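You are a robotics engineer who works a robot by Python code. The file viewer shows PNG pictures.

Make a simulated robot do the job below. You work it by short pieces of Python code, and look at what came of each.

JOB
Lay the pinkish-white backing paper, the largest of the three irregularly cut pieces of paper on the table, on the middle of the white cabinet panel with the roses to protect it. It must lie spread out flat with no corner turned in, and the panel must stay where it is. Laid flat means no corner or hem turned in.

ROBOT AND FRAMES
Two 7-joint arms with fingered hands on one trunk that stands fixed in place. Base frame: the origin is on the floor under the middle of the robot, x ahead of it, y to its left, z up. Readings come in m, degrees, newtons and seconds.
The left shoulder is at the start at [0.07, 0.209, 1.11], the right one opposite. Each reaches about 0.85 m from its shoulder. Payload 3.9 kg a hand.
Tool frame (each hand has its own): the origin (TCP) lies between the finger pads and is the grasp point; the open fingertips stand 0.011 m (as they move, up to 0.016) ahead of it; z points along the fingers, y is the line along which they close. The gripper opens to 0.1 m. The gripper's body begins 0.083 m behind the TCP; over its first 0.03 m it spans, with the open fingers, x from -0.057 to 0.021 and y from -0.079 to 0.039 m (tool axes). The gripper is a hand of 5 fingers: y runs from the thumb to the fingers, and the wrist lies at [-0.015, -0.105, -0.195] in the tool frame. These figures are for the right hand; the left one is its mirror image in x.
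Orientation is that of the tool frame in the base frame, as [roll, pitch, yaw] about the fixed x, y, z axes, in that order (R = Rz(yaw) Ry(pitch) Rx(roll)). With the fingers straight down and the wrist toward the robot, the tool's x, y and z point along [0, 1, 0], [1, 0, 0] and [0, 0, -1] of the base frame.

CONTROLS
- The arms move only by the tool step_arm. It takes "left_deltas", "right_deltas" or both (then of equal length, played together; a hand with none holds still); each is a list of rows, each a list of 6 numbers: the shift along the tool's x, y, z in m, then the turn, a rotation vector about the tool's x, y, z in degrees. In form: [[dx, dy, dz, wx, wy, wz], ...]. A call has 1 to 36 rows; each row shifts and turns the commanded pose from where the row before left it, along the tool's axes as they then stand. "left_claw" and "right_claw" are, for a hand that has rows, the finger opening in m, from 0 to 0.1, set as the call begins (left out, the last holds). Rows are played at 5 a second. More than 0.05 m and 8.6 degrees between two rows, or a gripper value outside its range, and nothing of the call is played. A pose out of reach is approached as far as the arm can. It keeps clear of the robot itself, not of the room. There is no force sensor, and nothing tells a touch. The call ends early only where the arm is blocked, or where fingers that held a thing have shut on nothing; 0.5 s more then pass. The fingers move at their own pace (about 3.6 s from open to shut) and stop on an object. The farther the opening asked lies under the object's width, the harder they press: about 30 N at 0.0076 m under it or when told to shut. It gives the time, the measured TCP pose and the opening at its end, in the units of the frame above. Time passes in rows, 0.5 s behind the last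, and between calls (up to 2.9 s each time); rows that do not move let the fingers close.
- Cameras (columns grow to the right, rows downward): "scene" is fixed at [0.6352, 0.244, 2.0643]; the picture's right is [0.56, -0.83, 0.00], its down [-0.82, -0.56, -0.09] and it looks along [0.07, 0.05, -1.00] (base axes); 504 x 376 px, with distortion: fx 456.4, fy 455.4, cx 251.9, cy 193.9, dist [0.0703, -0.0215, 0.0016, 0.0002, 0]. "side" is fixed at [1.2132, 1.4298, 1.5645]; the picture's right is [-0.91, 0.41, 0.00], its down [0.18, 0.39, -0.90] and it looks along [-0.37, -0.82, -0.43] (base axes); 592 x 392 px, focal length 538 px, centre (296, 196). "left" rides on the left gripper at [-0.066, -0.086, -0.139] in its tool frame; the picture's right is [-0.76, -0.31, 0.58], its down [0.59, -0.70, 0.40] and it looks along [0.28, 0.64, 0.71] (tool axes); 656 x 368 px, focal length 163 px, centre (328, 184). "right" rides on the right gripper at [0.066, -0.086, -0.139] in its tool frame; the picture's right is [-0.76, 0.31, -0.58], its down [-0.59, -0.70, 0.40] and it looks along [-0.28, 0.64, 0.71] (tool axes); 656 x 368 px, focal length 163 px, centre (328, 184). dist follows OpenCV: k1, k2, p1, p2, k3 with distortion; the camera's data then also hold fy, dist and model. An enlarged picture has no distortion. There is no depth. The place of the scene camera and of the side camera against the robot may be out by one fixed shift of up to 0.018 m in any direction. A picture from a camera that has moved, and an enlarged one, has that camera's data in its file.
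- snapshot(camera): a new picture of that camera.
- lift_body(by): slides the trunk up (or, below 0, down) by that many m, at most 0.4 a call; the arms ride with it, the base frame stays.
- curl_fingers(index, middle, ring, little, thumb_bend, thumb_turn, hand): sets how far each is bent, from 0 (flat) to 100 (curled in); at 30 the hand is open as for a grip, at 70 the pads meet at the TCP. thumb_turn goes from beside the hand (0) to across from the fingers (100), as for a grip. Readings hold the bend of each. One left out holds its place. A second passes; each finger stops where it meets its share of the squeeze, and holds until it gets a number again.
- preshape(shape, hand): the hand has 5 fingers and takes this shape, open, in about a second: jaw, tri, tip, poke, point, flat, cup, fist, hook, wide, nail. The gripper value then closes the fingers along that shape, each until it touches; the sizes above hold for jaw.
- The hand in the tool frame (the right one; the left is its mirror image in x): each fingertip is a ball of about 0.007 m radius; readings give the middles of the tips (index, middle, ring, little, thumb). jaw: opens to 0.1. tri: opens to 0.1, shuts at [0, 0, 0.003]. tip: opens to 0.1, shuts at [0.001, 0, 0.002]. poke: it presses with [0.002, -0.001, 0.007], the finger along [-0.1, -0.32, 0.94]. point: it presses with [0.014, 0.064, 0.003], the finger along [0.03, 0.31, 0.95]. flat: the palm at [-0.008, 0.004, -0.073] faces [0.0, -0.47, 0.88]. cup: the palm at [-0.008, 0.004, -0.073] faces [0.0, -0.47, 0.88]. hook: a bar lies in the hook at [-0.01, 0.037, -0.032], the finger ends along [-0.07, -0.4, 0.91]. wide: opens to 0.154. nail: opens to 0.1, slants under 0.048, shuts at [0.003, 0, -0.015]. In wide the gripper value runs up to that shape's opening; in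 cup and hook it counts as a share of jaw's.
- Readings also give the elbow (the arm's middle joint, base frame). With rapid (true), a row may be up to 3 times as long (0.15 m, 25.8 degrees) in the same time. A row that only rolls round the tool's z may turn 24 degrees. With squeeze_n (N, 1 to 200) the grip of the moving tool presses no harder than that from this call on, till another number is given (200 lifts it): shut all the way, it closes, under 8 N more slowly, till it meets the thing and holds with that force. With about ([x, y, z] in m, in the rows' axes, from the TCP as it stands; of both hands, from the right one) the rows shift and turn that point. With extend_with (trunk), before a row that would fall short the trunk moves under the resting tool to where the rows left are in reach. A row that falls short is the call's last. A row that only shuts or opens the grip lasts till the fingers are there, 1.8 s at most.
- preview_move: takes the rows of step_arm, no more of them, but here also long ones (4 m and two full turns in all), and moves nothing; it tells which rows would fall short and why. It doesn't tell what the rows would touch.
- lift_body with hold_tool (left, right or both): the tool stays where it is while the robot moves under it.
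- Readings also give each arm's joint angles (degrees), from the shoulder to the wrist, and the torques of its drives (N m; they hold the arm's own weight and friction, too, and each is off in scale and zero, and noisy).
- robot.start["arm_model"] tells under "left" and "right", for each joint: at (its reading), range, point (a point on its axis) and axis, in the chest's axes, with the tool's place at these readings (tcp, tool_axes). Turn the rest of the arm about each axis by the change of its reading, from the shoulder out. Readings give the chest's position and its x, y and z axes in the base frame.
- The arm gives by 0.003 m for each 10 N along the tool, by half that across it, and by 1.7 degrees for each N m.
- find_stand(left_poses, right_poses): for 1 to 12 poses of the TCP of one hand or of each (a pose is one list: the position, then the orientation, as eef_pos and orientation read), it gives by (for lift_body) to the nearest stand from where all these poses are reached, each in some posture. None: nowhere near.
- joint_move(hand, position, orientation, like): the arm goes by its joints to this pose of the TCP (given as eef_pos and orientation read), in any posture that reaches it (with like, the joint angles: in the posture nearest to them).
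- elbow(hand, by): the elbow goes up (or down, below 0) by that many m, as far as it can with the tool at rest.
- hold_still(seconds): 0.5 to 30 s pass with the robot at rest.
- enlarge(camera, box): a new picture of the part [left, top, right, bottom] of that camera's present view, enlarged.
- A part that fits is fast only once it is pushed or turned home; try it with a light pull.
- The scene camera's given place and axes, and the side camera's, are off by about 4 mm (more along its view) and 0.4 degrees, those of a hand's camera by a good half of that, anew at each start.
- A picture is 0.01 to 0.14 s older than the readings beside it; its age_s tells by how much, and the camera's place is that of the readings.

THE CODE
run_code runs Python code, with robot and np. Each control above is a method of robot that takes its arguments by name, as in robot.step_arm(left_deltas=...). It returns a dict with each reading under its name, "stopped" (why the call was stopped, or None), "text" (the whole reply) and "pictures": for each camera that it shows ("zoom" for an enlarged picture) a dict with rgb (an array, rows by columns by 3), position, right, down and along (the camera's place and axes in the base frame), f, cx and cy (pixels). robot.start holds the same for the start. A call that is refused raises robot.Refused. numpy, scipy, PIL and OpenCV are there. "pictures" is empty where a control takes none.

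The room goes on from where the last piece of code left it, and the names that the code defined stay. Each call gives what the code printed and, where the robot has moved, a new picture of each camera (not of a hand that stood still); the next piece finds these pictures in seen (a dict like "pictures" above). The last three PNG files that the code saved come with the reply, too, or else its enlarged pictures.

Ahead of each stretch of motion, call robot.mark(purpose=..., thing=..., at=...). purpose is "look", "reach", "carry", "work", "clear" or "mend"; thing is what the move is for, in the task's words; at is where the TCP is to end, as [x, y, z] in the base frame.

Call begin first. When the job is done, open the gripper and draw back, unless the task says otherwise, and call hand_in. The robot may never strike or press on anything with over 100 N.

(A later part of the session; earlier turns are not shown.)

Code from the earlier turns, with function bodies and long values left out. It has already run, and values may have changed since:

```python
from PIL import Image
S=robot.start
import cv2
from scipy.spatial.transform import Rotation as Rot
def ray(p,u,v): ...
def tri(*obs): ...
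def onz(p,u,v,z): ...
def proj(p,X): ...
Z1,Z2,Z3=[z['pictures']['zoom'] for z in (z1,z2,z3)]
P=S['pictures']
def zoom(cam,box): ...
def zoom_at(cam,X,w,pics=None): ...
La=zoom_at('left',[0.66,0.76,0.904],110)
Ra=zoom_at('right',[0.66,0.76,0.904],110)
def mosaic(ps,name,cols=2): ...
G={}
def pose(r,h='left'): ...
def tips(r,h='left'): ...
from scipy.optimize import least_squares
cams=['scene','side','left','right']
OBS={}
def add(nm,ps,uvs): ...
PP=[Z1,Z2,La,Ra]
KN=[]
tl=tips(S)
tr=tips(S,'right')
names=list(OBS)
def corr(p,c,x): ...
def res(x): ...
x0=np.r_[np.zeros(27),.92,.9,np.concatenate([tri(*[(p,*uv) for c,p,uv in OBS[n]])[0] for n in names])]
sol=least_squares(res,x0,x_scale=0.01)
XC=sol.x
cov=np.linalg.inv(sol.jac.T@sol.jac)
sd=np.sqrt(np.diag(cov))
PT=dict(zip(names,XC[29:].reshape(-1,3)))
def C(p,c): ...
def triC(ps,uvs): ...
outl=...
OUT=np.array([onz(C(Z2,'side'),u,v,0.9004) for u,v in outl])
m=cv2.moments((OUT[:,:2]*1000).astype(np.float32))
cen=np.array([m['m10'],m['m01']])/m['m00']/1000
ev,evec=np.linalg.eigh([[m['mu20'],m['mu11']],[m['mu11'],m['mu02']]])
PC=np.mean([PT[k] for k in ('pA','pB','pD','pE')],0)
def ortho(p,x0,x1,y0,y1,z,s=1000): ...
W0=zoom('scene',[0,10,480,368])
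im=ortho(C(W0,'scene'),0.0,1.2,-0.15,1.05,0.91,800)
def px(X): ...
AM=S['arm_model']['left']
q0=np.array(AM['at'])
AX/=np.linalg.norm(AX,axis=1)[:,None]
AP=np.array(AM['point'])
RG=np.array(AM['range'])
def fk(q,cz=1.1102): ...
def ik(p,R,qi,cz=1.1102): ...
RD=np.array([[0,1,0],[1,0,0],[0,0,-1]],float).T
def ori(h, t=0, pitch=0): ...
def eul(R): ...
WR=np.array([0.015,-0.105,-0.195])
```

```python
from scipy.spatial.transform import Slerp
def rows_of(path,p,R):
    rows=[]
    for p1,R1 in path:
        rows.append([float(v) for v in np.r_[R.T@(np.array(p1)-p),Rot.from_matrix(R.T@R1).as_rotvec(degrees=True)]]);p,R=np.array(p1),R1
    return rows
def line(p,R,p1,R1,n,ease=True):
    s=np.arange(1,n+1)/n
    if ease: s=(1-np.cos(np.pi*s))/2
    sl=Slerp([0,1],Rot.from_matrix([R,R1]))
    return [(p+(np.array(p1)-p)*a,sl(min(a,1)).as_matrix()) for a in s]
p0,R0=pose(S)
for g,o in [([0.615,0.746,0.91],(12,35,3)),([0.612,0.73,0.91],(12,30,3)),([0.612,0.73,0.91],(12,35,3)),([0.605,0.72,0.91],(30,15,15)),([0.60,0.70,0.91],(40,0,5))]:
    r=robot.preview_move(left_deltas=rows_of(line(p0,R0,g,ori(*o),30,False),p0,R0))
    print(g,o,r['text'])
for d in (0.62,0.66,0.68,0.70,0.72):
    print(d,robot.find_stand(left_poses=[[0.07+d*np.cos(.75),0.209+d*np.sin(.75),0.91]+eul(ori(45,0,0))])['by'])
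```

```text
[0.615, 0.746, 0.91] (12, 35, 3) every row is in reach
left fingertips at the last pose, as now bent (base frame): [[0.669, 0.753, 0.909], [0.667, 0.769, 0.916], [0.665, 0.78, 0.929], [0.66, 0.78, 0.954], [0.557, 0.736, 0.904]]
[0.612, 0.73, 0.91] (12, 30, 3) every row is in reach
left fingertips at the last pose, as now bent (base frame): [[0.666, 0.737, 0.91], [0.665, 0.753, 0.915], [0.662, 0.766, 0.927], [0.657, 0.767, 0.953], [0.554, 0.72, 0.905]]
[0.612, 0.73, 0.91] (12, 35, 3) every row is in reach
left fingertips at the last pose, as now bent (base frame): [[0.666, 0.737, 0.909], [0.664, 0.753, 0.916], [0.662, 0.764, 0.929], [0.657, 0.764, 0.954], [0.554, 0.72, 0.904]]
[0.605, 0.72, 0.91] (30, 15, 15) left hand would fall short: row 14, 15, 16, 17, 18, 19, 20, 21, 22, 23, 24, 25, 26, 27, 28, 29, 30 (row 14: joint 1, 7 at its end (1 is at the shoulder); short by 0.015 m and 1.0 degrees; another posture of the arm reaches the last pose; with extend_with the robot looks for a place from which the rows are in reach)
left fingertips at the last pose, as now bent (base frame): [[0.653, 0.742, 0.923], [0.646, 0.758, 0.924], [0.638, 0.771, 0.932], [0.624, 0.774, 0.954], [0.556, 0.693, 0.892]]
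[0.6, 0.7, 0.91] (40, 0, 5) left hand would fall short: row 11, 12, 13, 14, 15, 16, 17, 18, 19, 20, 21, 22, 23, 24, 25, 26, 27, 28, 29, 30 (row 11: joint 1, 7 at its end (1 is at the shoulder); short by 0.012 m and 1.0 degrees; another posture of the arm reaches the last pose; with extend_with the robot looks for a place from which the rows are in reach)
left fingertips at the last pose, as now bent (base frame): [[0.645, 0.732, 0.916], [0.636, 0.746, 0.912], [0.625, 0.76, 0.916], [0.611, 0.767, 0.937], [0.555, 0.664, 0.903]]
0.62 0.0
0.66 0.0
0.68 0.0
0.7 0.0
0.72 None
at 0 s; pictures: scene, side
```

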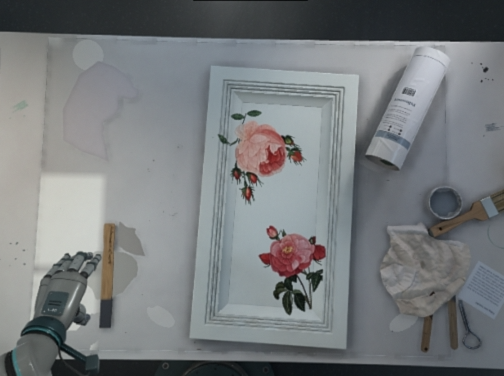

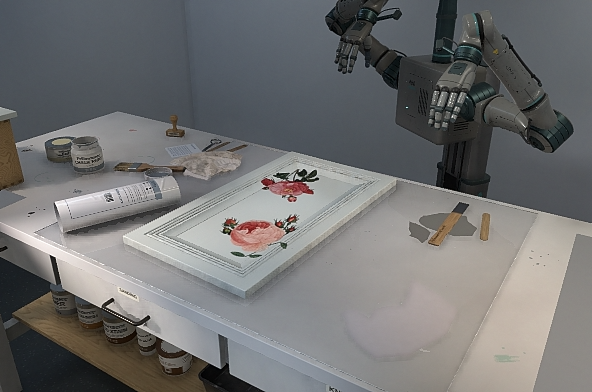

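```python
def chain(p,R,wps):
    path=[]
    for p1,R1,n in wps:
        path+=line(p,R,p1,R1,n,False);p,R=np.array(p1),R1
    return path
g=np.array([0.613,0.738,0.91])
for far,o in [([0.80,0.26,1.06],(30,30,30)),([0.84,0.285,1.10],(30,30,40)),([0.76,0.24,1.08],(30,30,20))]:
    wps=[(g+[0,0,.03],ori(12,30,3),8),(g,ori(12,30,3),2),(g+[0.02,-0.02,0.17],ori(12,30,30),6),(far,ori(*o),12),([0.682,0.191,0.917],ori(30,30,3),8)]
    path=chain(p0,R0,wps)
    print(robot.preview_move(left_deltas=rows_of(path,p0,R0))['text'])
    q=q0
    for i,(p,R) in enumerate(path):
        q,e=ik(p,R,q)
        if i in (7,9,15,21,27,35): print(i,q.round(0),round(e,1),fk(q)[2][3],fk(q)[2][5])
```

```text
left hand would fall short: row 17, 18, 19, 20, 21, 22, 23, 24, 25, 26, 27, 28, 29, 30, 31, 32, 33 (row 17: joint 3, 7 at its end (1 is at the shoulder); short by 0.011 m and 1.0 degrees; another posture of the arm reaches the last pose; with extend_with the robot looks for a place from which the rows are in reach)
left fingertips at the last pose, as now bent (base frame): [[0.732, 0.215, 0.917], [0.725, 0.23, 0.922], [0.719, 0.241, 0.934], [0.713, 0.241, 0.96], [0.63, 0.164, 0.912]]
7 [104.  59.  55.  33.  84.  44. 151.] 0.0 [0.2395 0.4423 1.1344] [0.5188 0.6317 1.1106]
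9 [ 99.  58.  56.  32.  86.  40. 153.] 0.0 [0.2423 0.4413 1.1219] [0.5188 0.6317 1.0806]
15 [ 67.  73. 136.  62.  30.  46. 172.] 0.0 [0.1721 0.479  1.0891] [0.4752 0.5982 1.1801]
21 [ 66.  41. 147.  73. -26.  91. 172.] 30.3 [0.2876 0.3866 1.0402] [0.5857 0.344  1.1941]
27 [ 72.   6. 147.  55. -64. 109. 172.] 64.1 [0.3523 0.2229 1.0465] [0.6376 0.105  1.1845]
35 [ 61.   2. 146.  58. -66. 132. 165.] 0.0 [0.3344 0.2043 0.9918] [0.6252 0.0608 1.0876]
left hand would fall short: row 17, 18, 19, 20, 21, 22, 23, 24, 25, 26, 27, 28, 29, 30, 31, 32, 33 (row 17: joint 3, 7 at its end (1 is at the shoulder); short by 0.01 m and 1.0 degrees; another posture of the arm reaches the last pose; with extend_with the robot looks for a place from which the rows are in reach)
left fingertips at the last pose, as now bent (base frame): [[0.732, 0.214, 0.917], [0.725, 0.23, 0.922], [0.719, 0.241, 0.934], [0.713, 0.24, 0.96], [0.631, 0.164, 0.912]]
7 [104.  59.  55.  33.  84.  44. 151.] 0.0 [0.2395 0.4423 1.1344] [0.5188 0.6317 1.1106]
9 [ 99.  58.  56.  32.  86.  40. 153.] 0.0 [0.2423 0.4413 1.1219] [0.5188 0.6317 1.0806]
15 [ 67.  73. 136.  62.  30.  46. 172.] 0.0 [0.1721 0.479  1.0891] [0.4752 0.5982 1.1801]
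21 [ 70.  39. 147.  67. -25.  85. 172.] 45.5 [0.2971 0.3794 1.0537] [0.5958 0.3561 1.2105]
27 [ 75.   9. 147.  56. -62. 102. 172.] 105.4 [0.3535 0.2362 1.0575] [0.6345 0.1257 1.2098]
35 [ 61.   2. 146.  58. -66. 132. 165.] 0.0 [0.3343 0.2041 0.9917] [0.6252 0.0608 1.0876]
left hand would fall short: row 18, 19, 20, 21, 22, 23, 28, 29 (row 18: joint 3, 7 at its end (1 is at the shoulder); short by 0.043 m and 2.0 degrees; another posture of the arm reaches the last pose; with extend_with the robot looks for a place from which the rows are in reach)
left fingertips at the last pose, as now bent (base frame): [[0.732, 0.214, 0.917], [0.725, 0.23, 0.923], [0.719, 0.241, 0.935], [0.713, 0.24, 0.96], [0.631, 0.164, 0.912]]
7 [104.  59.  55.  33.  84.  44. 151.] 0.0 [0.2395 0.4423 1.1344] [0.5188 0.6317 1.1106]
9 [ 99.  58.  56.  32.  86.  40. 153.] 0.0 [0.2423 0.4413 1.1219] [0.5188 0.6317 1.0806]
15 [ 67.  73. 136.  62.  30.  46. 172.] 0.0 [0.1721 0.479  1.0891] [0.4752 0.5982 1.1801]
21 [ 64.  44. 147.  78. -25.  96. 172.] 3.7 [0.2773 0.3977 1.038 ] [0.5691 0.3396 1.1988]
27 [ 80.   1. 147.  44. -62. 114. 172.] 13.7 [0.3583 0.1996 1.0835] [0.6513 0.0902 1.2122]
35 [ 62.   3. 144.  58. -64. 132. 166.] 0.0 [0.3354 0.2077 0.994 ] [0.6252 0.0608 1.0876]
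at 0 s; pictures: scene, side
```

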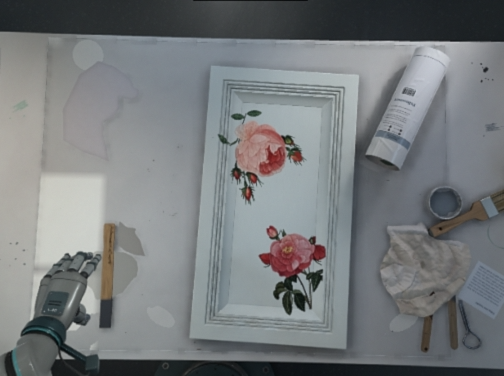

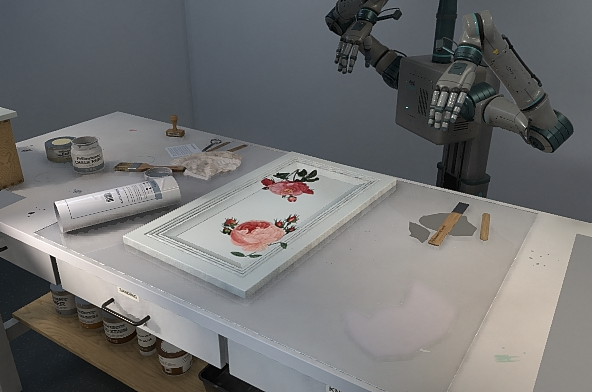

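```python
def ikc(p,R,qi,cz=1.1102,w=0.02):
    mid=RG.mean(1);hr=(RG[:,1]-RG[:,0])/2
    def f(q):
        a,B,_,_=fk(q,cz)
        return np.r_[(a-p)*1000,Rot.from_matrix(B@R.T).as_rotvec()*300,(q-qi)*0.005,((q-mid)/hr)**4*w*30]
    s=least_squares(f,np.clip(qi,RG[:,0]+.1,RG[:,1]-.1),bounds=(RG[:,0],RG[:,1]))
    return s.x,np.linalg.norm(s.fun[:6])
rng=np.random.default_rng(0)
for nm,p,o in [('pick',g,(12,30,3)),('lift',g+[0.0,-0.04,0.17],(12,20,20)),('far',[0.80,0.26,1.06],(30,30,30)),('far0',[0.80,0.26,1.06],(30,0,30)),('lay',[0.682,0.191,0.917],(30,30,3)),('lay0',[0.682,0.191,0.917],(30,0,3))]:
    sols=[]
    for k in range(30):
        qi=np.r_[90,40,rng.uniform(-140,140),50,rng.uniform(-160,160,3)]
        q,e=ikc(np.array(p),ori(*o),qi)
        for _ in range(3): q,e=ikc(np.array(p),ori(*o),q)
        if e<1 and all(np.abs(q-s).max()>40 for s in sols): sols.append(q)
    print(nm)
    for q in sols: print('  ',q.round(0),fk(q)[2][3])
```

```text
pick
   [ 91.  60.  77.  32.  70.  44. 152.] [0.2385 0.4443 1.1077]
   [103.  57.  44.  32. -65. -37.  -8.] [0.2458 0.4382 1.1293]
   [ 89.  26. -84.  32. -90.  46. 104.] [0.3155 0.3623 1.102 ]
   [109.  41. -16.  32.  11. -28. -35.] [0.2807 0.4028 1.1532]
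   [ 99.  29. -58.  32.  80. -36. -54.] [0.3086 0.3717 1.1311]
   [108.  53.  26.  32. 114.  33. 151.] [0.2532 0.431  1.1405]
lift
   [108.  13. -86.  58. -78.  60.  85.] [0.3304 0.3032 1.195 ]
   [115.  76.  77.  58. -92. -52.   9.] [0.1619 0.4811 1.1463]
   [124.  17. -64.  58. 105. -44. -73.] [0.298  0.3197 1.2503]
   [ 99.  76. 100.  58.  54.  56. 159.] [0.1663 0.4812 1.1298]
   [152.  50.  -9.  58. 135.  23. 155.] [0.181  0.4317 1.2581]
far
   [ 101.   -9.   13.   11.   75.   79. -146.] [0.3542 0.1576 1.134 ]
   [ 95. -16. -91.  11.  44. -74.  69.] [0.3541 0.1572 1.1332]
   [  98.   -5.   58.   11. -104.  -84.   79.] [0.3543 0.158  1.1336]
   [  97.   -5.   70.   11.   16.   85. -150.] [0.3543 0.1582 1.1335]
   [  91.  -15. -126.   11. -143.   77. -156.] [0.3542 0.1572 1.133 ]
far0
   [ 118.   25.   51.   63.   38.   65. -111.] [0.3194 0.3076 1.2194]
   [ 110.   29.   66.   63. -114.  -72.  101.] [0.3238 0.3235 1.1897]
   [129.   7.  16.  63. -86. -45. 107.] [0.3096 0.2367 1.2706]
lay
   [112.   5.  40.  58. -64. -94.  97.] [0.3459 0.216  1.1982]
   [ 113.    4.   37.   58.   64.   92. -138.] [0.3444 0.2096 1.2032]
   [ 67.   9. 130.  58. -49. 134. 172.] [0.3431 0.2333 1.0167]
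lay0
   [114.  31.  54.  83. -87. -75. 109.] [0.3128 0.3384 1.2006]
   [ 107.   35.   66.   83.   41.   83. -118.] [0.3142 0.3524 1.1707]
at 0 s; pictures: none, as the robot has not moved
```

```python
hov=np.array([0.595,0.715,0.99]);Rh=ori(12,30,3)
for qi in ([103,57,44,32,-65,-37,-8],[95,65,80,40,-95,-45,0],[120,55,10,40,-30,-30,-10]):
    qh,e=ik(hov,Rh,np.array(qi,float));print(qh.round(0),e)
    for s in np.linspace(0,1,11):
        a,B,pts,_=fk(q0+(qh-q0)*s);print('  ',a,'elb',pts[3],'cam',a+B@[-0.066,-0.086,-0.139])
```

```text
[126.  65.  40.  51. -81. -50.   6.] 0.004205783531759311
   [0.3915 0.4533 1.1687] elb [0.0831 0.4981 1.1103] cam [0.3472 0.3543 1.3077]
   [0.4271 0.5574 1.1941] elb [0.0888 0.4975 1.1227] cam [0.3756 0.4061 1.2684]
   [0.4474 0.6414 1.2466] elb [0.0962 0.4962 1.1341] cam [0.3913 0.4744 1.2412]
   [0.468  0.686  1.3161] elb [0.1051 0.4942 1.1444] cam [0.3956 0.5435 1.2418]
   [0.5049 0.684  1.3791] elb [0.1154 0.4915 1.1534] cam [0.4001 0.5915 1.2717]
   [0.5638 0.6457 1.4057] elb [0.127  0.4882 1.1609] cam [0.4202 0.6027 1.313 ]
   [0.634  0.5967 1.3743] elb [0.1396 0.4841 1.1668] cam [0.4631 0.5792 1.3347]
   [0.6908 0.5675 1.2846] elb [0.1531 0.4795 1.171 ] cam [0.5184 0.5419 1.3108]
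   [0.7084 0.5795 1.1625] elb [0.1672 0.4742 1.1734] cam [0.5614 0.5193 1.2389]
   [0.6736 0.6349 1.0507] elb [0.1818 0.4683 1.174 ] cam [0.5682 0.5303 1.1457]
   [0.595 0.715 0.99 ] elb [0.1965 0.4618 1.1726] cam [0.5329 0.5723 1.0728]
[102.  70.  81.  51. -96. -60.   7.] 0.0013525037965670162
   [0.3915 0.4533 1.1687] elb [0.0831 0.4981 1.1103] cam [0.3472 0.3543 1.3077]
   [0.4226 0.5667 1.208 ] elb [0.0869 0.4977 1.121 ] cam [0.3709 0.4125 1.2759]
   [0.4326 0.6538 1.2774] elb [0.0931 0.4967 1.1307] cam [0.3819 0.486  1.2584]
   [0.441  0.6936 1.3623] elb [0.1016 0.4952 1.139 ] cam [0.3801 0.5566 1.2695]
   [0.4689 0.6819 1.4353] elb [0.112  0.4932 1.1455] cam [0.3778 0.6006 1.3082]
   [0.5258 0.6349 1.4656] elb [0.124  0.4905 1.1498] cam [0.3929 0.6043 1.3539]
   [0.602  0.5834 1.4321] elb [0.1373 0.4874 1.1518] cam [0.4355 0.5745 1.3751]
   [0.6706 0.5585 1.3359] elb [0.1513 0.4837 1.1511] cam [0.4961 0.5359 1.3466]
   [0.7005 0.5776 1.2029] elb [0.1658 0.4795 1.1477] cam [0.5481 0.5166 1.267 ]
   [0.6736 0.6371 1.0744] elb [0.1801 0.4748 1.1414] cam [0.5636 0.5311 1.1623]
   [0.595 0.715 0.99 ] elb [0.1938 0.4696 1.1324] cam [0.5329 0.5723 1.0728]
[135.  47.  -5.  51. -40. -32.  -8.] 0.0026732510200876895
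   [0.3915 0.4533 1.1687] elb [0.0831 0.4981 1.1103] cam [0.3472 0.3543 1.3077]
   [0.4338 0.5359 1.1701] elb [0.0929 0.4968 1.1299] cam [0.3816 0.3906 1.2553]
   [0.4704 0.6081 1.1916] elb [0.1043 0.4939 1.1479] cam [0.4026 0.4468 1.2129]
   [0.5104 0.6556 1.2285] elb [0.1171 0.4894 1.1643] cam [0.4153 0.5105 1.1972]
   [0.5611 0.6697 1.2641] elb [0.1311 0.4834 1.179 ] cam [0.4315 0.5624 1.2117]
   [0.6212 0.6533 1.2759] elb [0.1461 0.4761 1.1918] cam [0.4623 0.5854 1.2411]
   [0.6784 0.6223 1.2467] elb [0.1617 0.4674 1.2027] cam [0.5086 0.5762 1.2577]
   [0.7138 0.6002 1.1766] elb [0.1779 0.4576 1.2118] cam [0.5568 0.5491 1.2384]
   [0.7114 0.6072 1.0872] elb [0.1943 0.4466 1.219 ] cam [0.5847 0.5293 1.1819]
   [0.6676 0.6494 1.0138] elb [0.2109 0.4345 1.2245] cam [0.576  0.5367 1.1138]
   [0.595 0.715 0.99 ] elb [0.2275 0.4214 1.2281] cam [0.5329 0.5723 1.0728]
at 0 s; pictures: none, as the robot has not moved
```

```python
g=np.array([0.612,0.745,0.91])
for h in (0,-8):
 for far,pi in [([0.80,0.26,1.06],25),([0.76,0.24,1.08],20),([0.76,0.24,1.08],10),([0.74,0.23,1.10],3)]:
  for t in (30,):
    wps=[(g+[0,0,.03],ori(h,t,3),8),(g,ori(h,t,3),2),(g+[0.0,-0.04,0.17],ori(h,t,10),6),(far,ori(h+18,t,pi),12),([0.682,0.191,0.917],ori(h+18,t,3),8)]
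    path=chain(p0,R0,wps)
    print(h,far,pi,robot.preview_move(left_deltas=rows_of(path,p0,R0))['text'].split('\n')[0][:220])
    q=q0
    for i,(p,R) in enumerate(path):
        q,e=ikc(p,R,q)
        if i in (9,21,27,35): print('   ',i,q.round(0),round(e,1),fk(q)[2][3])
```

```text
0 [0.8, 0.26, 1.06] 25 left hand would fall short: row 27, 28, 29, 30 (row 27: joint 3, 7 at its end (1 is at the shoulder); short by 0.021 m and 1.0 degrees; another posture of the arm reaches the last pose; with extend_with the robot looks f
    9 [ 88.  60.  83.  25.  89.  43. 122.] 0.0 [0.239  0.4438 1.1018]
    21 [ 77.  54. 127.  75.   4.  84. 172.] 0.0 [0.2572 0.4283 1.0839]
    27 [ 74.   9. 147.  54. -48.  98. 172.] 33.0 [0.3526 0.2362 1.0529]
    35 [ 63.  15. 131.  70. -43. 127. 169.] 0.0 [0.3319 0.2622 0.9986]
0 [0.76, 0.24, 1.08] 20 every row is in reach
    9 [ 88.  60.  83.  25.  89.  43. 122.] 0.0 [0.239  0.4438 1.1018]
    21 [ 80.  57. 123.  79.   5.  90. 170.] 0.0 [0.2489 0.4361 1.0948]
    27 [ 78.  10. 139.  55. -45. 108. 172.] 0.0 [0.3552 0.2404 1.0704]
    35 [ 63.  15. 131.  70. -43. 127. 169.] 0.0 [0.3319 0.2622 0.9985]
0 [0.76, 0.24, 1.08] 10 every row is in reach
    9 [ 88.  60.  83.  25.  89.  43. 122.] 0.0 [0.239  0.4438 1.1018]
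    21 [ 85.  55. 119.  74.   9.  93. 165.] 0.0 [0.2589 0.4283 1.1087]
    27 [ 90.   9. 123.  40. -22. 108. 172.] 0.0 [0.3583 0.2313 1.1282]
    35 [ 63.  15. 131.  70. -42. 127. 169.] 0.0 [0.332  0.2625 0.9989]
0 [0.74, 0.23, 1.1] 3 every row is in reach
    9 [ 88.  60.  83.  25.  89.  43. 122.] 0.0 [0.239  0.4438 1.1018]
    21 [ 90.  54. 115.  73.  11.  98. 162.] 0.0 [0.2607 0.4265 1.122 ]
    27 [ 97.   7. 117.  33. -14. 113. 165.] 0.0 [0.3553 0.2183 1.1595]
    35 [ 63.  15. 131.  70. -42. 127. 169.] 0.0 [0.332  0.2626 0.999 ]
-8 [0.8, 0.26, 1.06] 25 left hand would fall short: row 28, 29 (row 28: joint 3, 7 at its end (1 is at the shoulder); short by 0.031 m and 2.0 degrees; another posture of the arm reaches the last pose; with extend_with the robot looks for a pla
    9 [ 86.  55.  90.  12. 101.  49.  97.] 0.2 [0.2603 0.4267 1.0967]
    21 [ 79.  59. 122.  77.  16.  75. 170.] 0.0 [0.2389 0.4435 1.0938]
    27 [ 72.  12. 147.  57. -40.  90. 172.] 17.9 [0.349  0.251  1.0447]
    35 [ 61.  19. 131.  76. -36. 121. 167.] 0.0 [0.3237 0.2807 0.9904]
-8 [0.76, 0.24, 1.08] 20 every row is in reach
    9 [ 86.  55.  90.  12. 101.  49.  97.] 0.2 [0.2603 0.4267 1.0967]
    21 [ 83.  62. 119.  81.  18.  81. 169.] 0.0 [0.2305 0.4498 1.1036]
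    27 [ 77.  18. 134.  64. -32. 104. 172.] 0.0 [0.3485 0.2753 1.0666]
    35 [ 61.  19. 131.  76. -37. 121. 167.] 0.0 [0.3237 0.2807 0.9904]
-8 [0.76, 0.24, 1.08] 10 every row is in reach
    9 [ 86.  55.  90.  12. 101.  49.  97.] 0.2 [0.2603 0.4267 1.0967]
    21 [ 88.  59. 114.  76.  21.  85. 163.] 0.0 [0.2417 0.4419 1.1165]
    27 [ 87.  16. 124.  51. -18. 106. 168.] 0.0 [0.3547 0.2623 1.1129]
    35 [ 61.  19. 131.  76. -36. 121. 168.] 0.0 [0.3238 0.281  0.9907]
-8 [0.74, 0.23, 1.1] 3 every row is in reach
    9 [ 86.  55.  90.  12. 101.  49.  97.] 0.2 [0.2603 0.4267 1.0967]
    21 [ 93.  58. 110.  75.  23.  89. 160.] 0.0 [0.2439 0.4396 1.1292]
    27 [ 94.  14. 118.  45. -11. 112. 162.] 0.0 [0.3542 0.2525 1.145 ]
    35 [ 61.  19. 131.  76. -36. 121. 168.] 0.0 [0.3238 0.2811 0.9908]
at 0 s; pictures: scene, side
```

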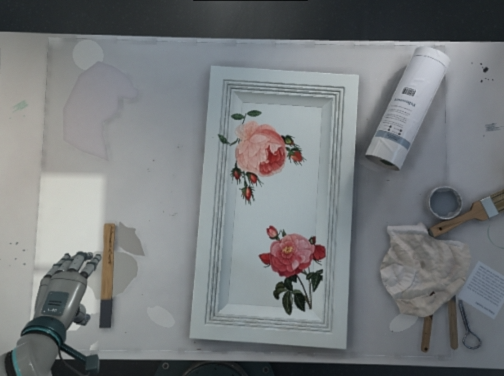

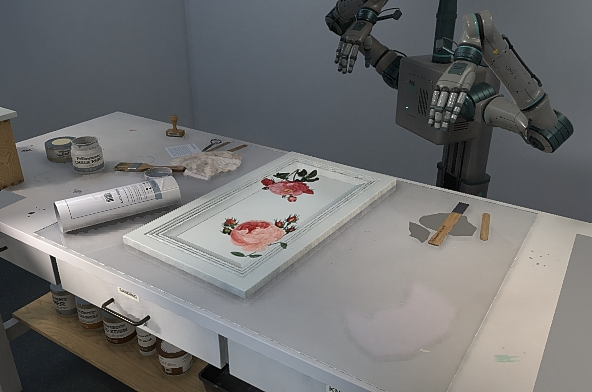

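```python
g=np.array([0.612,0.738,0.91]);Rg=ori(10,30,3)
hov=np.array([0.600,0.722,0.985])
qh,e=ik(hov,Rg,np.array([130,52,5,48,-45,-35,-8.]));print(qh.round(0),e)
wps=[(g,Rg,2),(g+[0.04,-0.03,0.20],ori(10,25,25),6),([0.84,0.285,1.11],ori(28,15,38),12),([0.682,0.191,0.917],ori(28,30,3),8)]
q=qh;emax=0
for i,(p,R) in enumerate(chain(hov,Rg,wps)):
    q,e=ikc(p,R,q);emax=max(e,emax)
    if i%3==1: print(i,q.round(0),round(e,1))
print(emax)
def show(r):
    print('t',r['t'],'stopped',r['stopped'],'pos',r['left_eef_pos'],'ori',r['left_orientation'],'open',r['left_opening'],'bend',r['left_bend'])
    print(' tips tool',r['left_fingertips']);print(' index,thumb base',tips(r)[0],tips(r)[4])
    print(' q',r['left_joint angles'],'tau',r['left_joint torques'],'chest',r['chest position'])
robot.mark(purpose='reach',thing='pinkish-white backing paper',at=[float(v) for v in g])
r1=robot.preshape(shape='tip',hand='left');show(r1)
r2=robot.joint_move(hand='left',position=hov.tolist(),orientation=[float(v) for v in eul(Rg)],like=qh.tolist());show(r2)
```

```text
[132.  52.   5.  47. -46. -35. -10.] 0.00011245954093205771
1 [110.  52.  18.  33. -38. -31. -19.] 0.0
4 [131.  54.  11.  45. -49. -26. -10.] 0.0
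7 [139.  57.  20.  47. -62. -27.  -2.] 0.0
10 [ 134.   59.   40.   64. -107.  -41.   46.] 0.0
13 [ 126.   49.   48.   67. -116.  -55.   71.] 0.0
16 [ 122.   30.   44.   59. -111.  -61.   88.] 0.0
19 [ 111.    7.   43.   32. -100.  -65.   89.] 0.0
22 [114.  12.  47.  51. -92. -81.  94.] 0.0
25 [111.  12.  50.  59. -81. -93.  97.] 0.0
0.00177480458015415
t 0.9 stopped None pos [0.3923, 0.4528, 1.168] ori [180.0, 0.0, 118.4] open 0.0999 bend [30.0, 90.0, 90.0, 92.0, 29.0, 98.0]
 tips tool [[-0.001, 0.0547, 0.0001], [0.0086, -0.0111, -0.0301], [0.0237, -0.0148, -0.0346], [0.0349, -0.0141, -0.0416], [-0.0005, -0.0585, 0.0026]]
 index,thumb base [0.4409 0.4779 1.1679] [0.3411 0.4245 1.1654]
 q [165.2, 94.6, 64.7, 113.2, 19.5, 144.5, 160.4] tau [7.13, -16.04, 4.59, -0.11, -0.52, -0.77, -0.07] chest [-0.0006, -0.0, 1.1102]
t 5.5 stopped None pos [0.6003, 0.7215, 0.9855] ori [176.3, -29.9, 102.0] open 0.0998 bend [30.0, 91.0, 94.0, 96.0, 29.0, 98.0]
 tips tool [[-0.001, 0.0547, 0.0001], [0.0088, -0.0118, -0.0317], [0.0238, -0.0169, -0.0415], [0.0334, -0.0158, -0.0489], [-0.0005, -0.0585, 0.0026]]
 index,thumb base [0.6542 0.7303 0.988 ] [0.5428 0.7121 0.9797]
 q [132.0, 51.4, 4.4, 47.0, -45.1, -34.4, -10.0] tau [16.46, -12.99, 2.89, -4.91, -0.16, 0.58, -0.07] chest [0.0009, -0.0003, 1.11]
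at 5 s; pictures: scene, left, side
```

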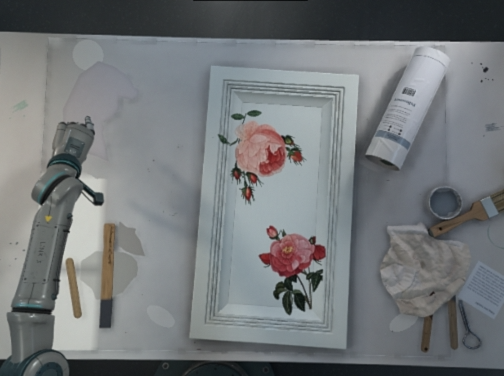

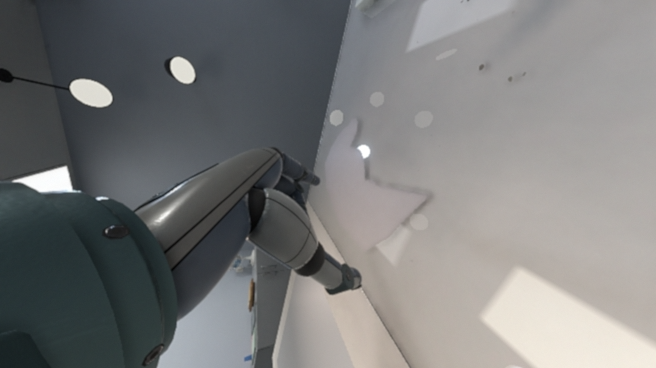

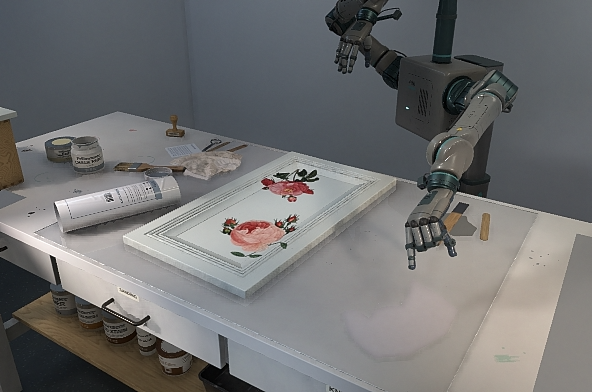

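```python
cp,cR=hov.copy(),Rg.copy()
LOG=[r2]
def go(path,claw=None,check=True,**kw):
    global cp,cR
    rows=rows_of(path,cp,cR)
    if check:
        tx=robot.preview_move(left_deltas=rows)['text']
        if not tx.startswith('every row'): print(tx);return None
    if claw is not None: kw['left_claw']=claw
    r=robot.step_arm(left_deltas=rows,**kw)
    cp,cR=np.array(path[-1][0]),path[-1][1];LOG.append(r);show(r);print(' cmd',cp,np.round(eul(cR),1))
    return r
r3=go(line(cp,cR,[0.612,0.738,0.925],ori(10,30,0),10),claw=0.04)
def look(r,X=None,name='v.png',ws=(84,99,200)):
    X=np.array(r['left_eef_pos']) if X is None else X
    pics=dict(P);pics['left']=robot.snapshot(camera='left')['pictures']['left']
    ps=[zoom_at(c,X,w,pics) for c,w in zip(('scene','side','left'),ws)]+[zoom_at('right',X,110,pics)]
    mosaic(ps,name);return ps
if r3: V3=look(r3)
```

```text
t 7.8 stopped None pos [0.6115, 0.7379, 0.9261] ori [179.6, -30.0, 100.2] open 0.0341 bend [52.0, 91.0, 94.0, 96.0, 54.0, 100.0]
 tips tool [[-0.0001, 0.0275, 0.0044], [0.0088, -0.0118, -0.0317], [0.0224, -0.0166, -0.0407], [0.0332, -0.0161, -0.0475], [-0.0005, -0.0281, 0.0028]]
 index,thumb base [0.6382 0.7448 0.9224] [0.5837 0.734  0.9233]
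 q [107.1, 49.8, 20.2, 25.9, -32.2, -38.5, -21.7] tau [19.33, -6.16, 1.23, -4.88, -0.08, 0.73, -0.07] chest [0.0006, -0.0003, 1.11]
 cmd [0.612 0.738 0.925] [180. -30. 100.]
at 8 s; pictures: scene, left, side, v.png
```

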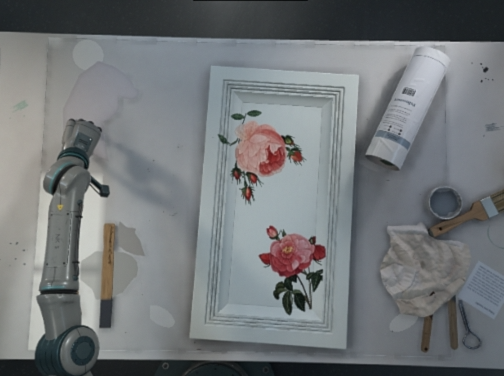

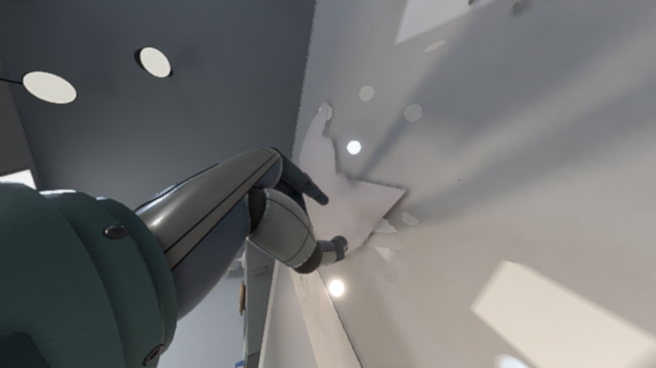

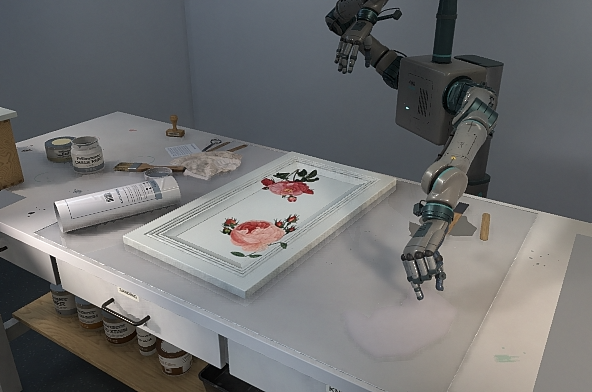

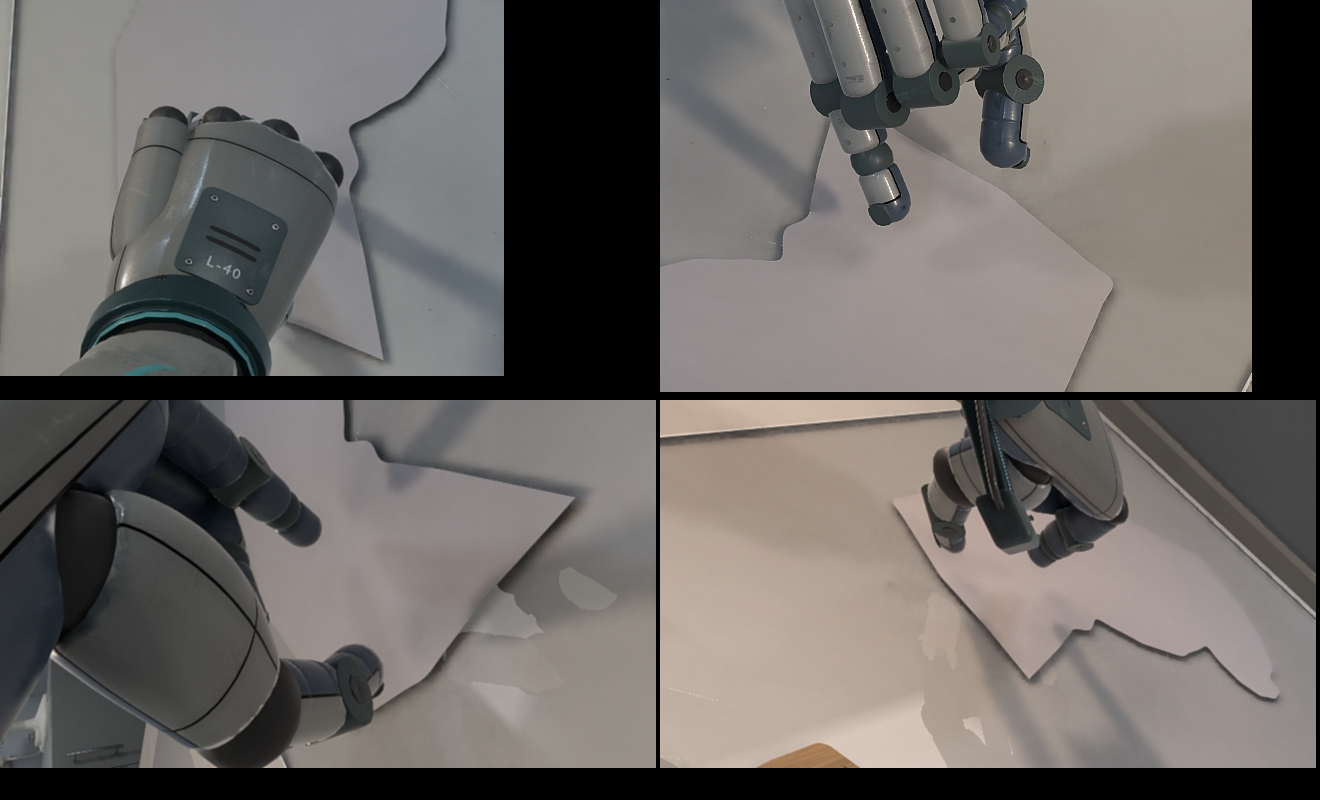

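```python
OBS['k1'].append(('left',V3[2],(574,97)));OBS['k3'].append(('left',V3[2],(345,38)))
OBS['k1'].append(('scene',V3[0],(383,359)));OBS['k3'].append(('scene',V3[0],(350,127)))
t3=tips(r3)
for c,p,i,uv in [('side',V3[1],0,(230,205)),('side',V3[1],4,(340,148)),('left',V3[2],0,(304,128)),('left',V3[2],4,(358,270)),('right',V3[3],0,(384,155)),('right',V3[3],4,(293,141))]:
    print(c,i,proj(C(p,c),t3[i]),uv);KN.append((c,p,uv,t3[i],4))
print(proj(C(V3[2],'left'),PT['k1']),proj(C(V3[2],'left'),PT['k3']))
sol=least_squares(res,XC,x_scale=0.01);XC=sol.x
sd=np.sqrt(np.diag(np.linalg.inv(sol.jac.T@sol.jac)))
print(sol.cost,XC[24:29],sd[24:29]);PT=dict(zip(names,XC[29:].reshape(-1,3)))
for n in names: print(n,PT[n])
OUT=np.array([onz(C(Z2,'side'),u,v,XC[28]) for u,v in outl]);print(OUT[:3])
PC=np.mean([PT[k] for k in ('pA','pB','pD','pE')],0);print(PC)
```

```text
side 0 [230.2224 202.3131] (230, 205)
side 4 [344.7466 143.0896] (340, 148)
left 0 [303.5633 130.5005] (304, 128)
left 4 [357.835 278.023] (358, 270)
right 0 [379.7359 150.892 ] (384, 155)
right 4 [288.9137 132.271 ] (293, 141)
[584.0036 101.5816] [349.2547  43.4462]
27.404230637754935 [ 0.0056  0.0061 -0.001   0.92    0.9016] [0.0028 0.003  0.0031 0.0008 0.0007]
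pA [0.3566 0.2379 0.9199]
pB [0.946  0.5837 0.9201]
pD [ 0.5481 -0.0876  0.9199]
pE [1.1376 0.2574 0.92  ]
s1 [0.4525 0.4453 0.9011]
s2 [0.4881 0.5486 0.9013]
k1 [0.5969 0.6611 0.9015]
k2 [0.7493 0.7365 0.9016]
k3 [0.6706 0.7323 0.9015]
k4 [0.5771 0.7871 0.9016]
t1 [0.3499 0.2224 0.9015]
t2 [0.3423 0.2045 0.9017]
[[0.597  0.6613 0.9016]
 [0.5796 0.7277 0.9016]
 [0.5771 0.7869 0.9016]]
[0.7471 0.2479 0.92  ]
at 8 s; pictures: none, as the robot has not moved
```

```python
def force(r,ref):
    a,B,pts,axs=fk(np.array(r['left_joint angles']))
    J=np.array([np.cross(axs[i],a-pts[i]) for i in range(7)])
    d=np.array(r['left_joint torques'])-np.array(ref['left_joint torques'])
    print(' dtau',d,'Jz',J[:,2],'Fz',-(J[:,2]@d)/(J[:,2]@J[:,2]))
robot.mark(purpose='reach',thing='pinkish-white backing paper',at=[0.6155,0.735,0.9108])
r4=go(line(cp,cR,[0.6155,0.735,0.9108],ori(10,30,0),5))
if r4: force(r4,r3);V4=look(r4)
```

```text
t 9.2 stopped None pos [0.6163, 0.7347, 0.9129] ori [179.7, -30.1, 100.3] open 0.0348 bend [52.0, 91.0, 94.0, 96.0, 54.0, 100.0]
 tips tool [[-0.0001, 0.0275, 0.0044], [0.0088, -0.0118, -0.0317], [0.0224, -0.0166, -0.0407], [0.0332, -0.0161, -0.0475], [0.001, -0.0286, 0.0035]]
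 index,thumb base [0.643  0.7416 0.9092] [0.5877 0.7322 0.9102]
 q [103.5, 48.8, 21.6, 23.6, -30.8, -38.0, -22.3] tau [18.54, -4.96, 0.75, -4.37, -0.06, 0.54, 0.01] chest [0.0006, -0.0006, 1.1101]
 cmd [0.6155 0.735  0.9108] [180. -30. 100.]
 dtau [-0.79  1.2  -0.48  0.51  0.02 -0.19  0.08] Jz [ 0.5465 -0.1228  0.0741 -0.4009 -0.0262  0.1019 -0.0087] Fz 1.7100163004203983
at 9 s; pictures: scene, left, side, v.png
```

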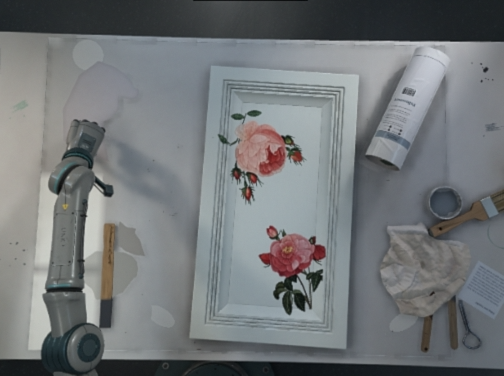

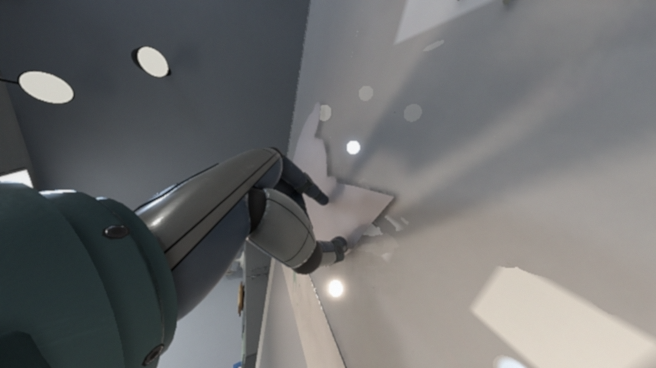

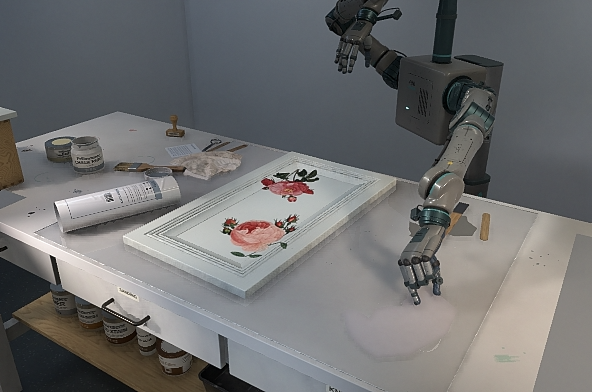

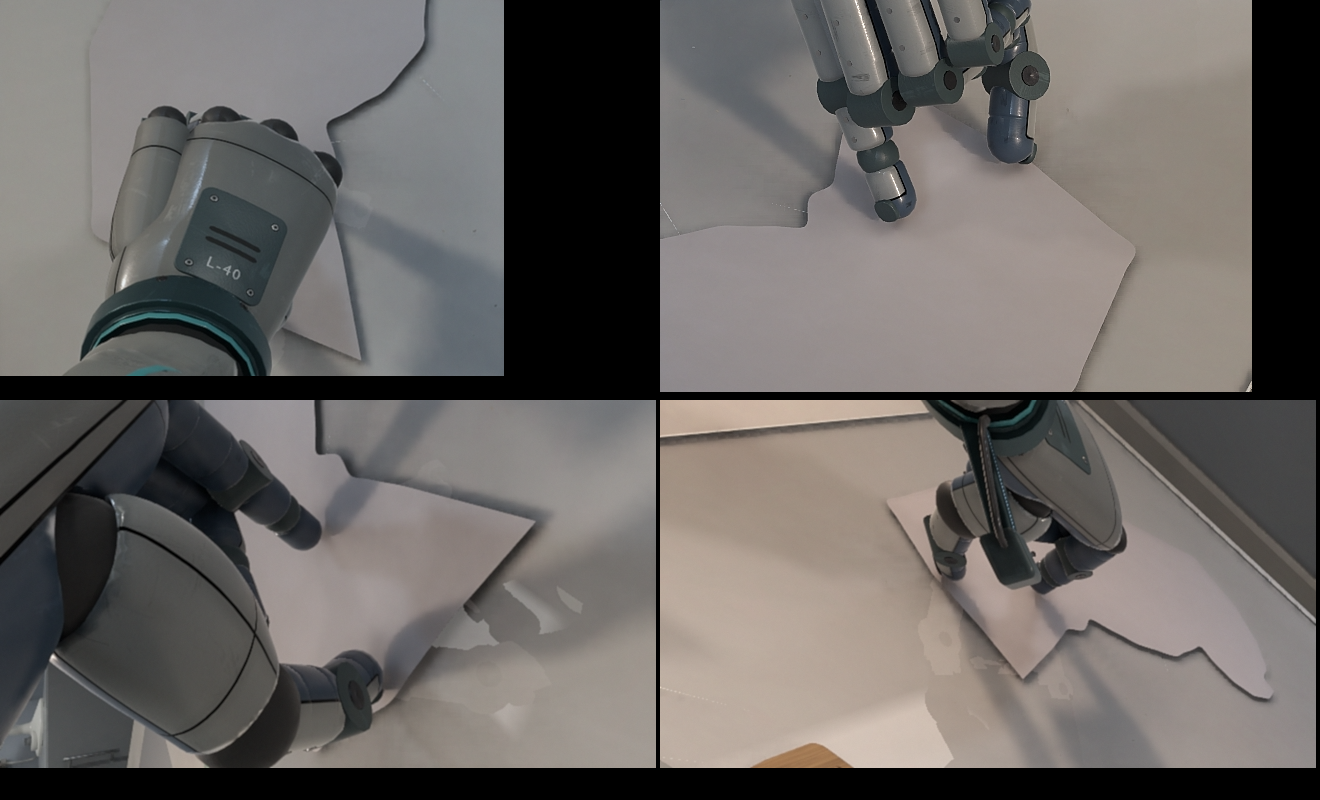

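```python
a=zoom('left',[275,165,385,227]);b=zoom('left',[290,215,400,277])
tp=tips(r4)
c=zoom_at('side',(tp[0]+tp[4])/2,50);d=zoom_at('right',(tp[0]+tp[4])/2,50)
mosaic([a,b,c,d],'v.png')
```

```text
at 9 s; pictures: v.png
```

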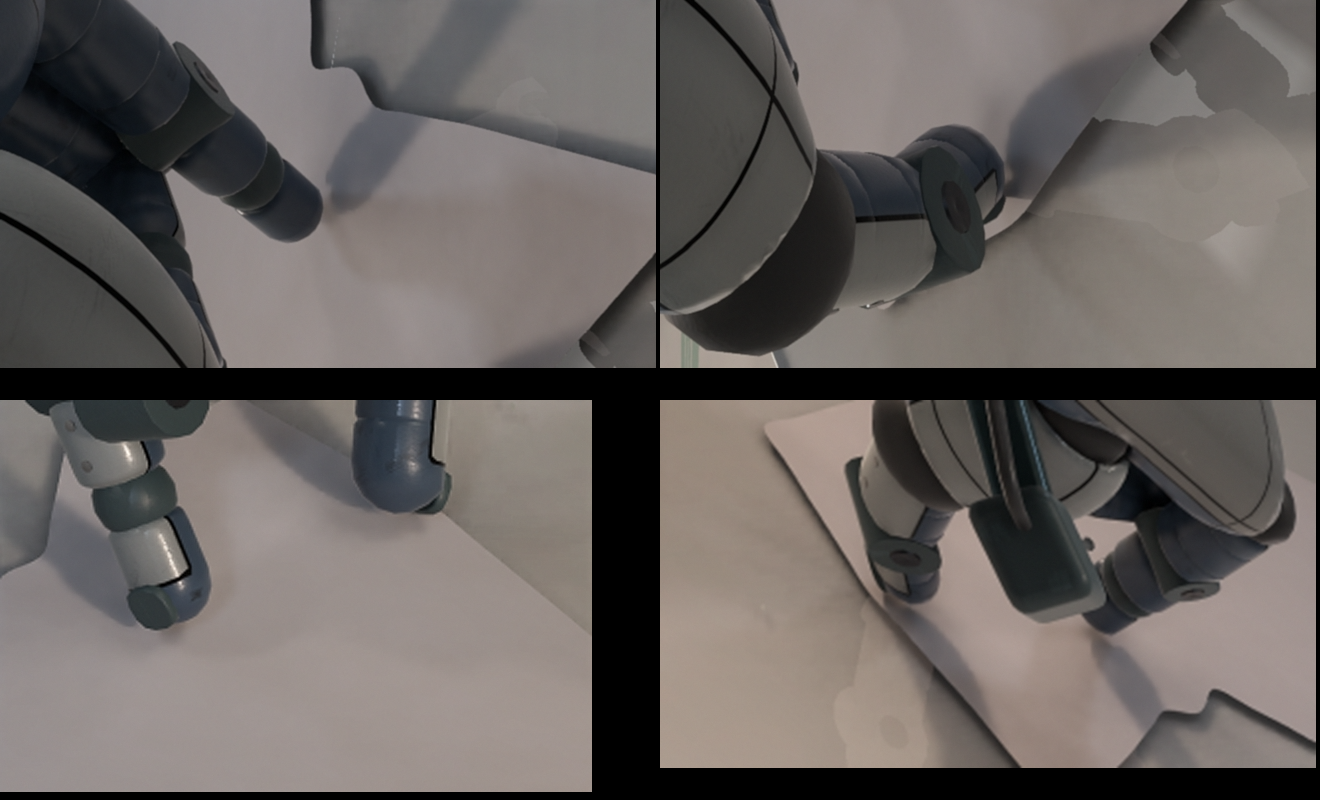

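```python
robot.mark(purpose='reach',thing='pinkish-white backing paper',at=[0.6155,0.735,0.908])
r5=go(line(cp,cR,[0.6155,0.735,0.908],ori(10,30,-0.7),2))
def look2(r):
    a=zoom('left',[270,160,450,280]);tp=tips(r);m=(tp[0]+tp[4])/2
    b=zoom_at('side',m+[0.04,0,0],150);c=zoom_at('side',m,60);d=zoom_at('right',m,70)
    mosaic([a,b,c,d],'v.png');return a,b,c,d
if r5: force(r5,r4);V5=look2(r5)
```

```text
t 10.1 stopped None pos [0.616, 0.7334, 0.9114] ori [-179.0, -30.0, 99.6] open 0.0346 bend [52.0, 91.0, 94.0, 96.0, 54.0, 100.0]
 tips tool [[-0.0001, 0.0275, 0.0044], [0.0088, -0.0118, -0.0317], [0.0224, -0.0166, -0.0407], [0.0332, -0.0161, -0.0475], [0.0016, -0.0276, 0.0028]]
 index,thumb base [0.6426 0.7403 0.9071] [0.5883 0.7313 0.9102]
 q [100.9, 47.8, 23.2, 20.0, -28.9, -40.7, -23.2] tau [16.27, -4.05, 1.03, -3.92, 0.31, 0.41, 0.01] chest [-0.0011, -0.0007, 1.11]
 cmd [0.6155 0.735  0.908 ] [-179.2  -30.    99.6]
 dtau [-2.27  0.91  0.28  0.45  0.37 -0.13  0.  ] Jz [ 0.5455 -0.0994  0.0572 -0.4012 -0.0267  0.0994 -0.009 ] Fz 3.1430085298769295
at 10 s; pictures: scene, side, v.png
```

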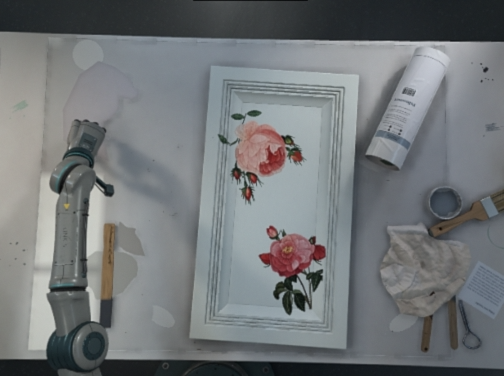

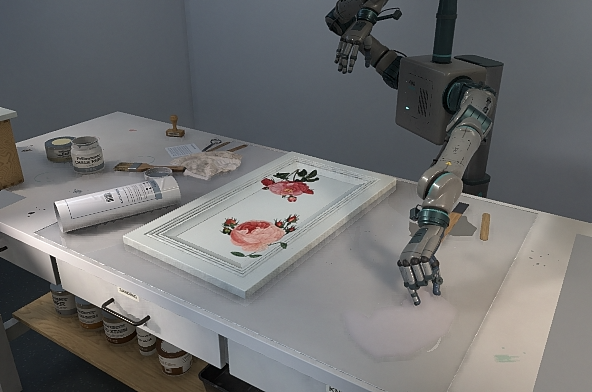

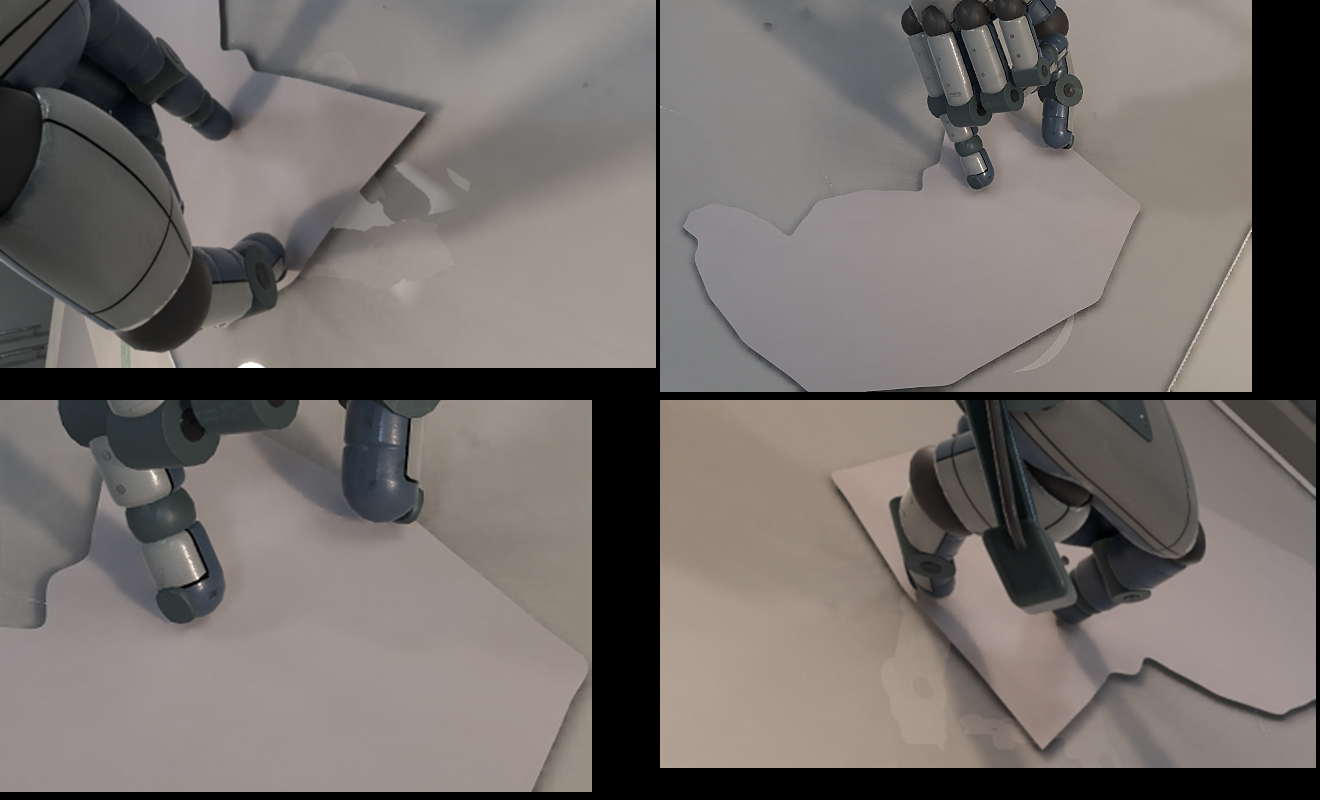

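```python
tgt=np.array([0.6000,0.7315,0.9072])
robot.mark(purpose='reach',thing='pinkish-white backing paper',at=tgt.tolist())
path=line(cp,cR,tgt,ori(10,30,-4.5),7,False);path+=[path[-1]]*3
r6=go(path,claw=0.0,squeeze_n=15)
if r6: force(r6,r4);V6=look2(r6)
```

```text
t 12.6 stopped None pos [0.6006, 0.7316, 0.9119] ori [-175.4, -30.1, 97.9] open 0.0118 bend [61.0, 91.0, 94.0, 96.0, 72.0, 100.0]
 tips tool [[-0.0007, 0.0176, 0.004], [0.0088, -0.0111, -0.0323], [0.0224, -0.0166, -0.0407], [0.0332, -0.0161, -0.0475], [-0.0001, -0.008, 0.004]]
 index,thumb base [0.6174 0.736  0.9069] [0.5922 0.732  0.909 ]
 q [107.3, 49.3, 18.4, 27.3, -32.5, -41.6, -20.0] tau [13.73, -4.44, 0.66, -3.3, 0.03, -0.28, -0.03] chest [-0.0013, -0.0011, 1.11]
 cmd [0.6    0.7315 0.9072] [-174.8  -29.9   97.4]
 dtau [-4.81  0.52 -0.09  1.07  0.09 -0.82 -0.04] Jz [ 0.5311 -0.1555  0.077  -0.3923 -0.0344  0.087  -0.0097] Fz 6.6038593286619305
at 13 s; pictures: scene, left, side, v.png
```

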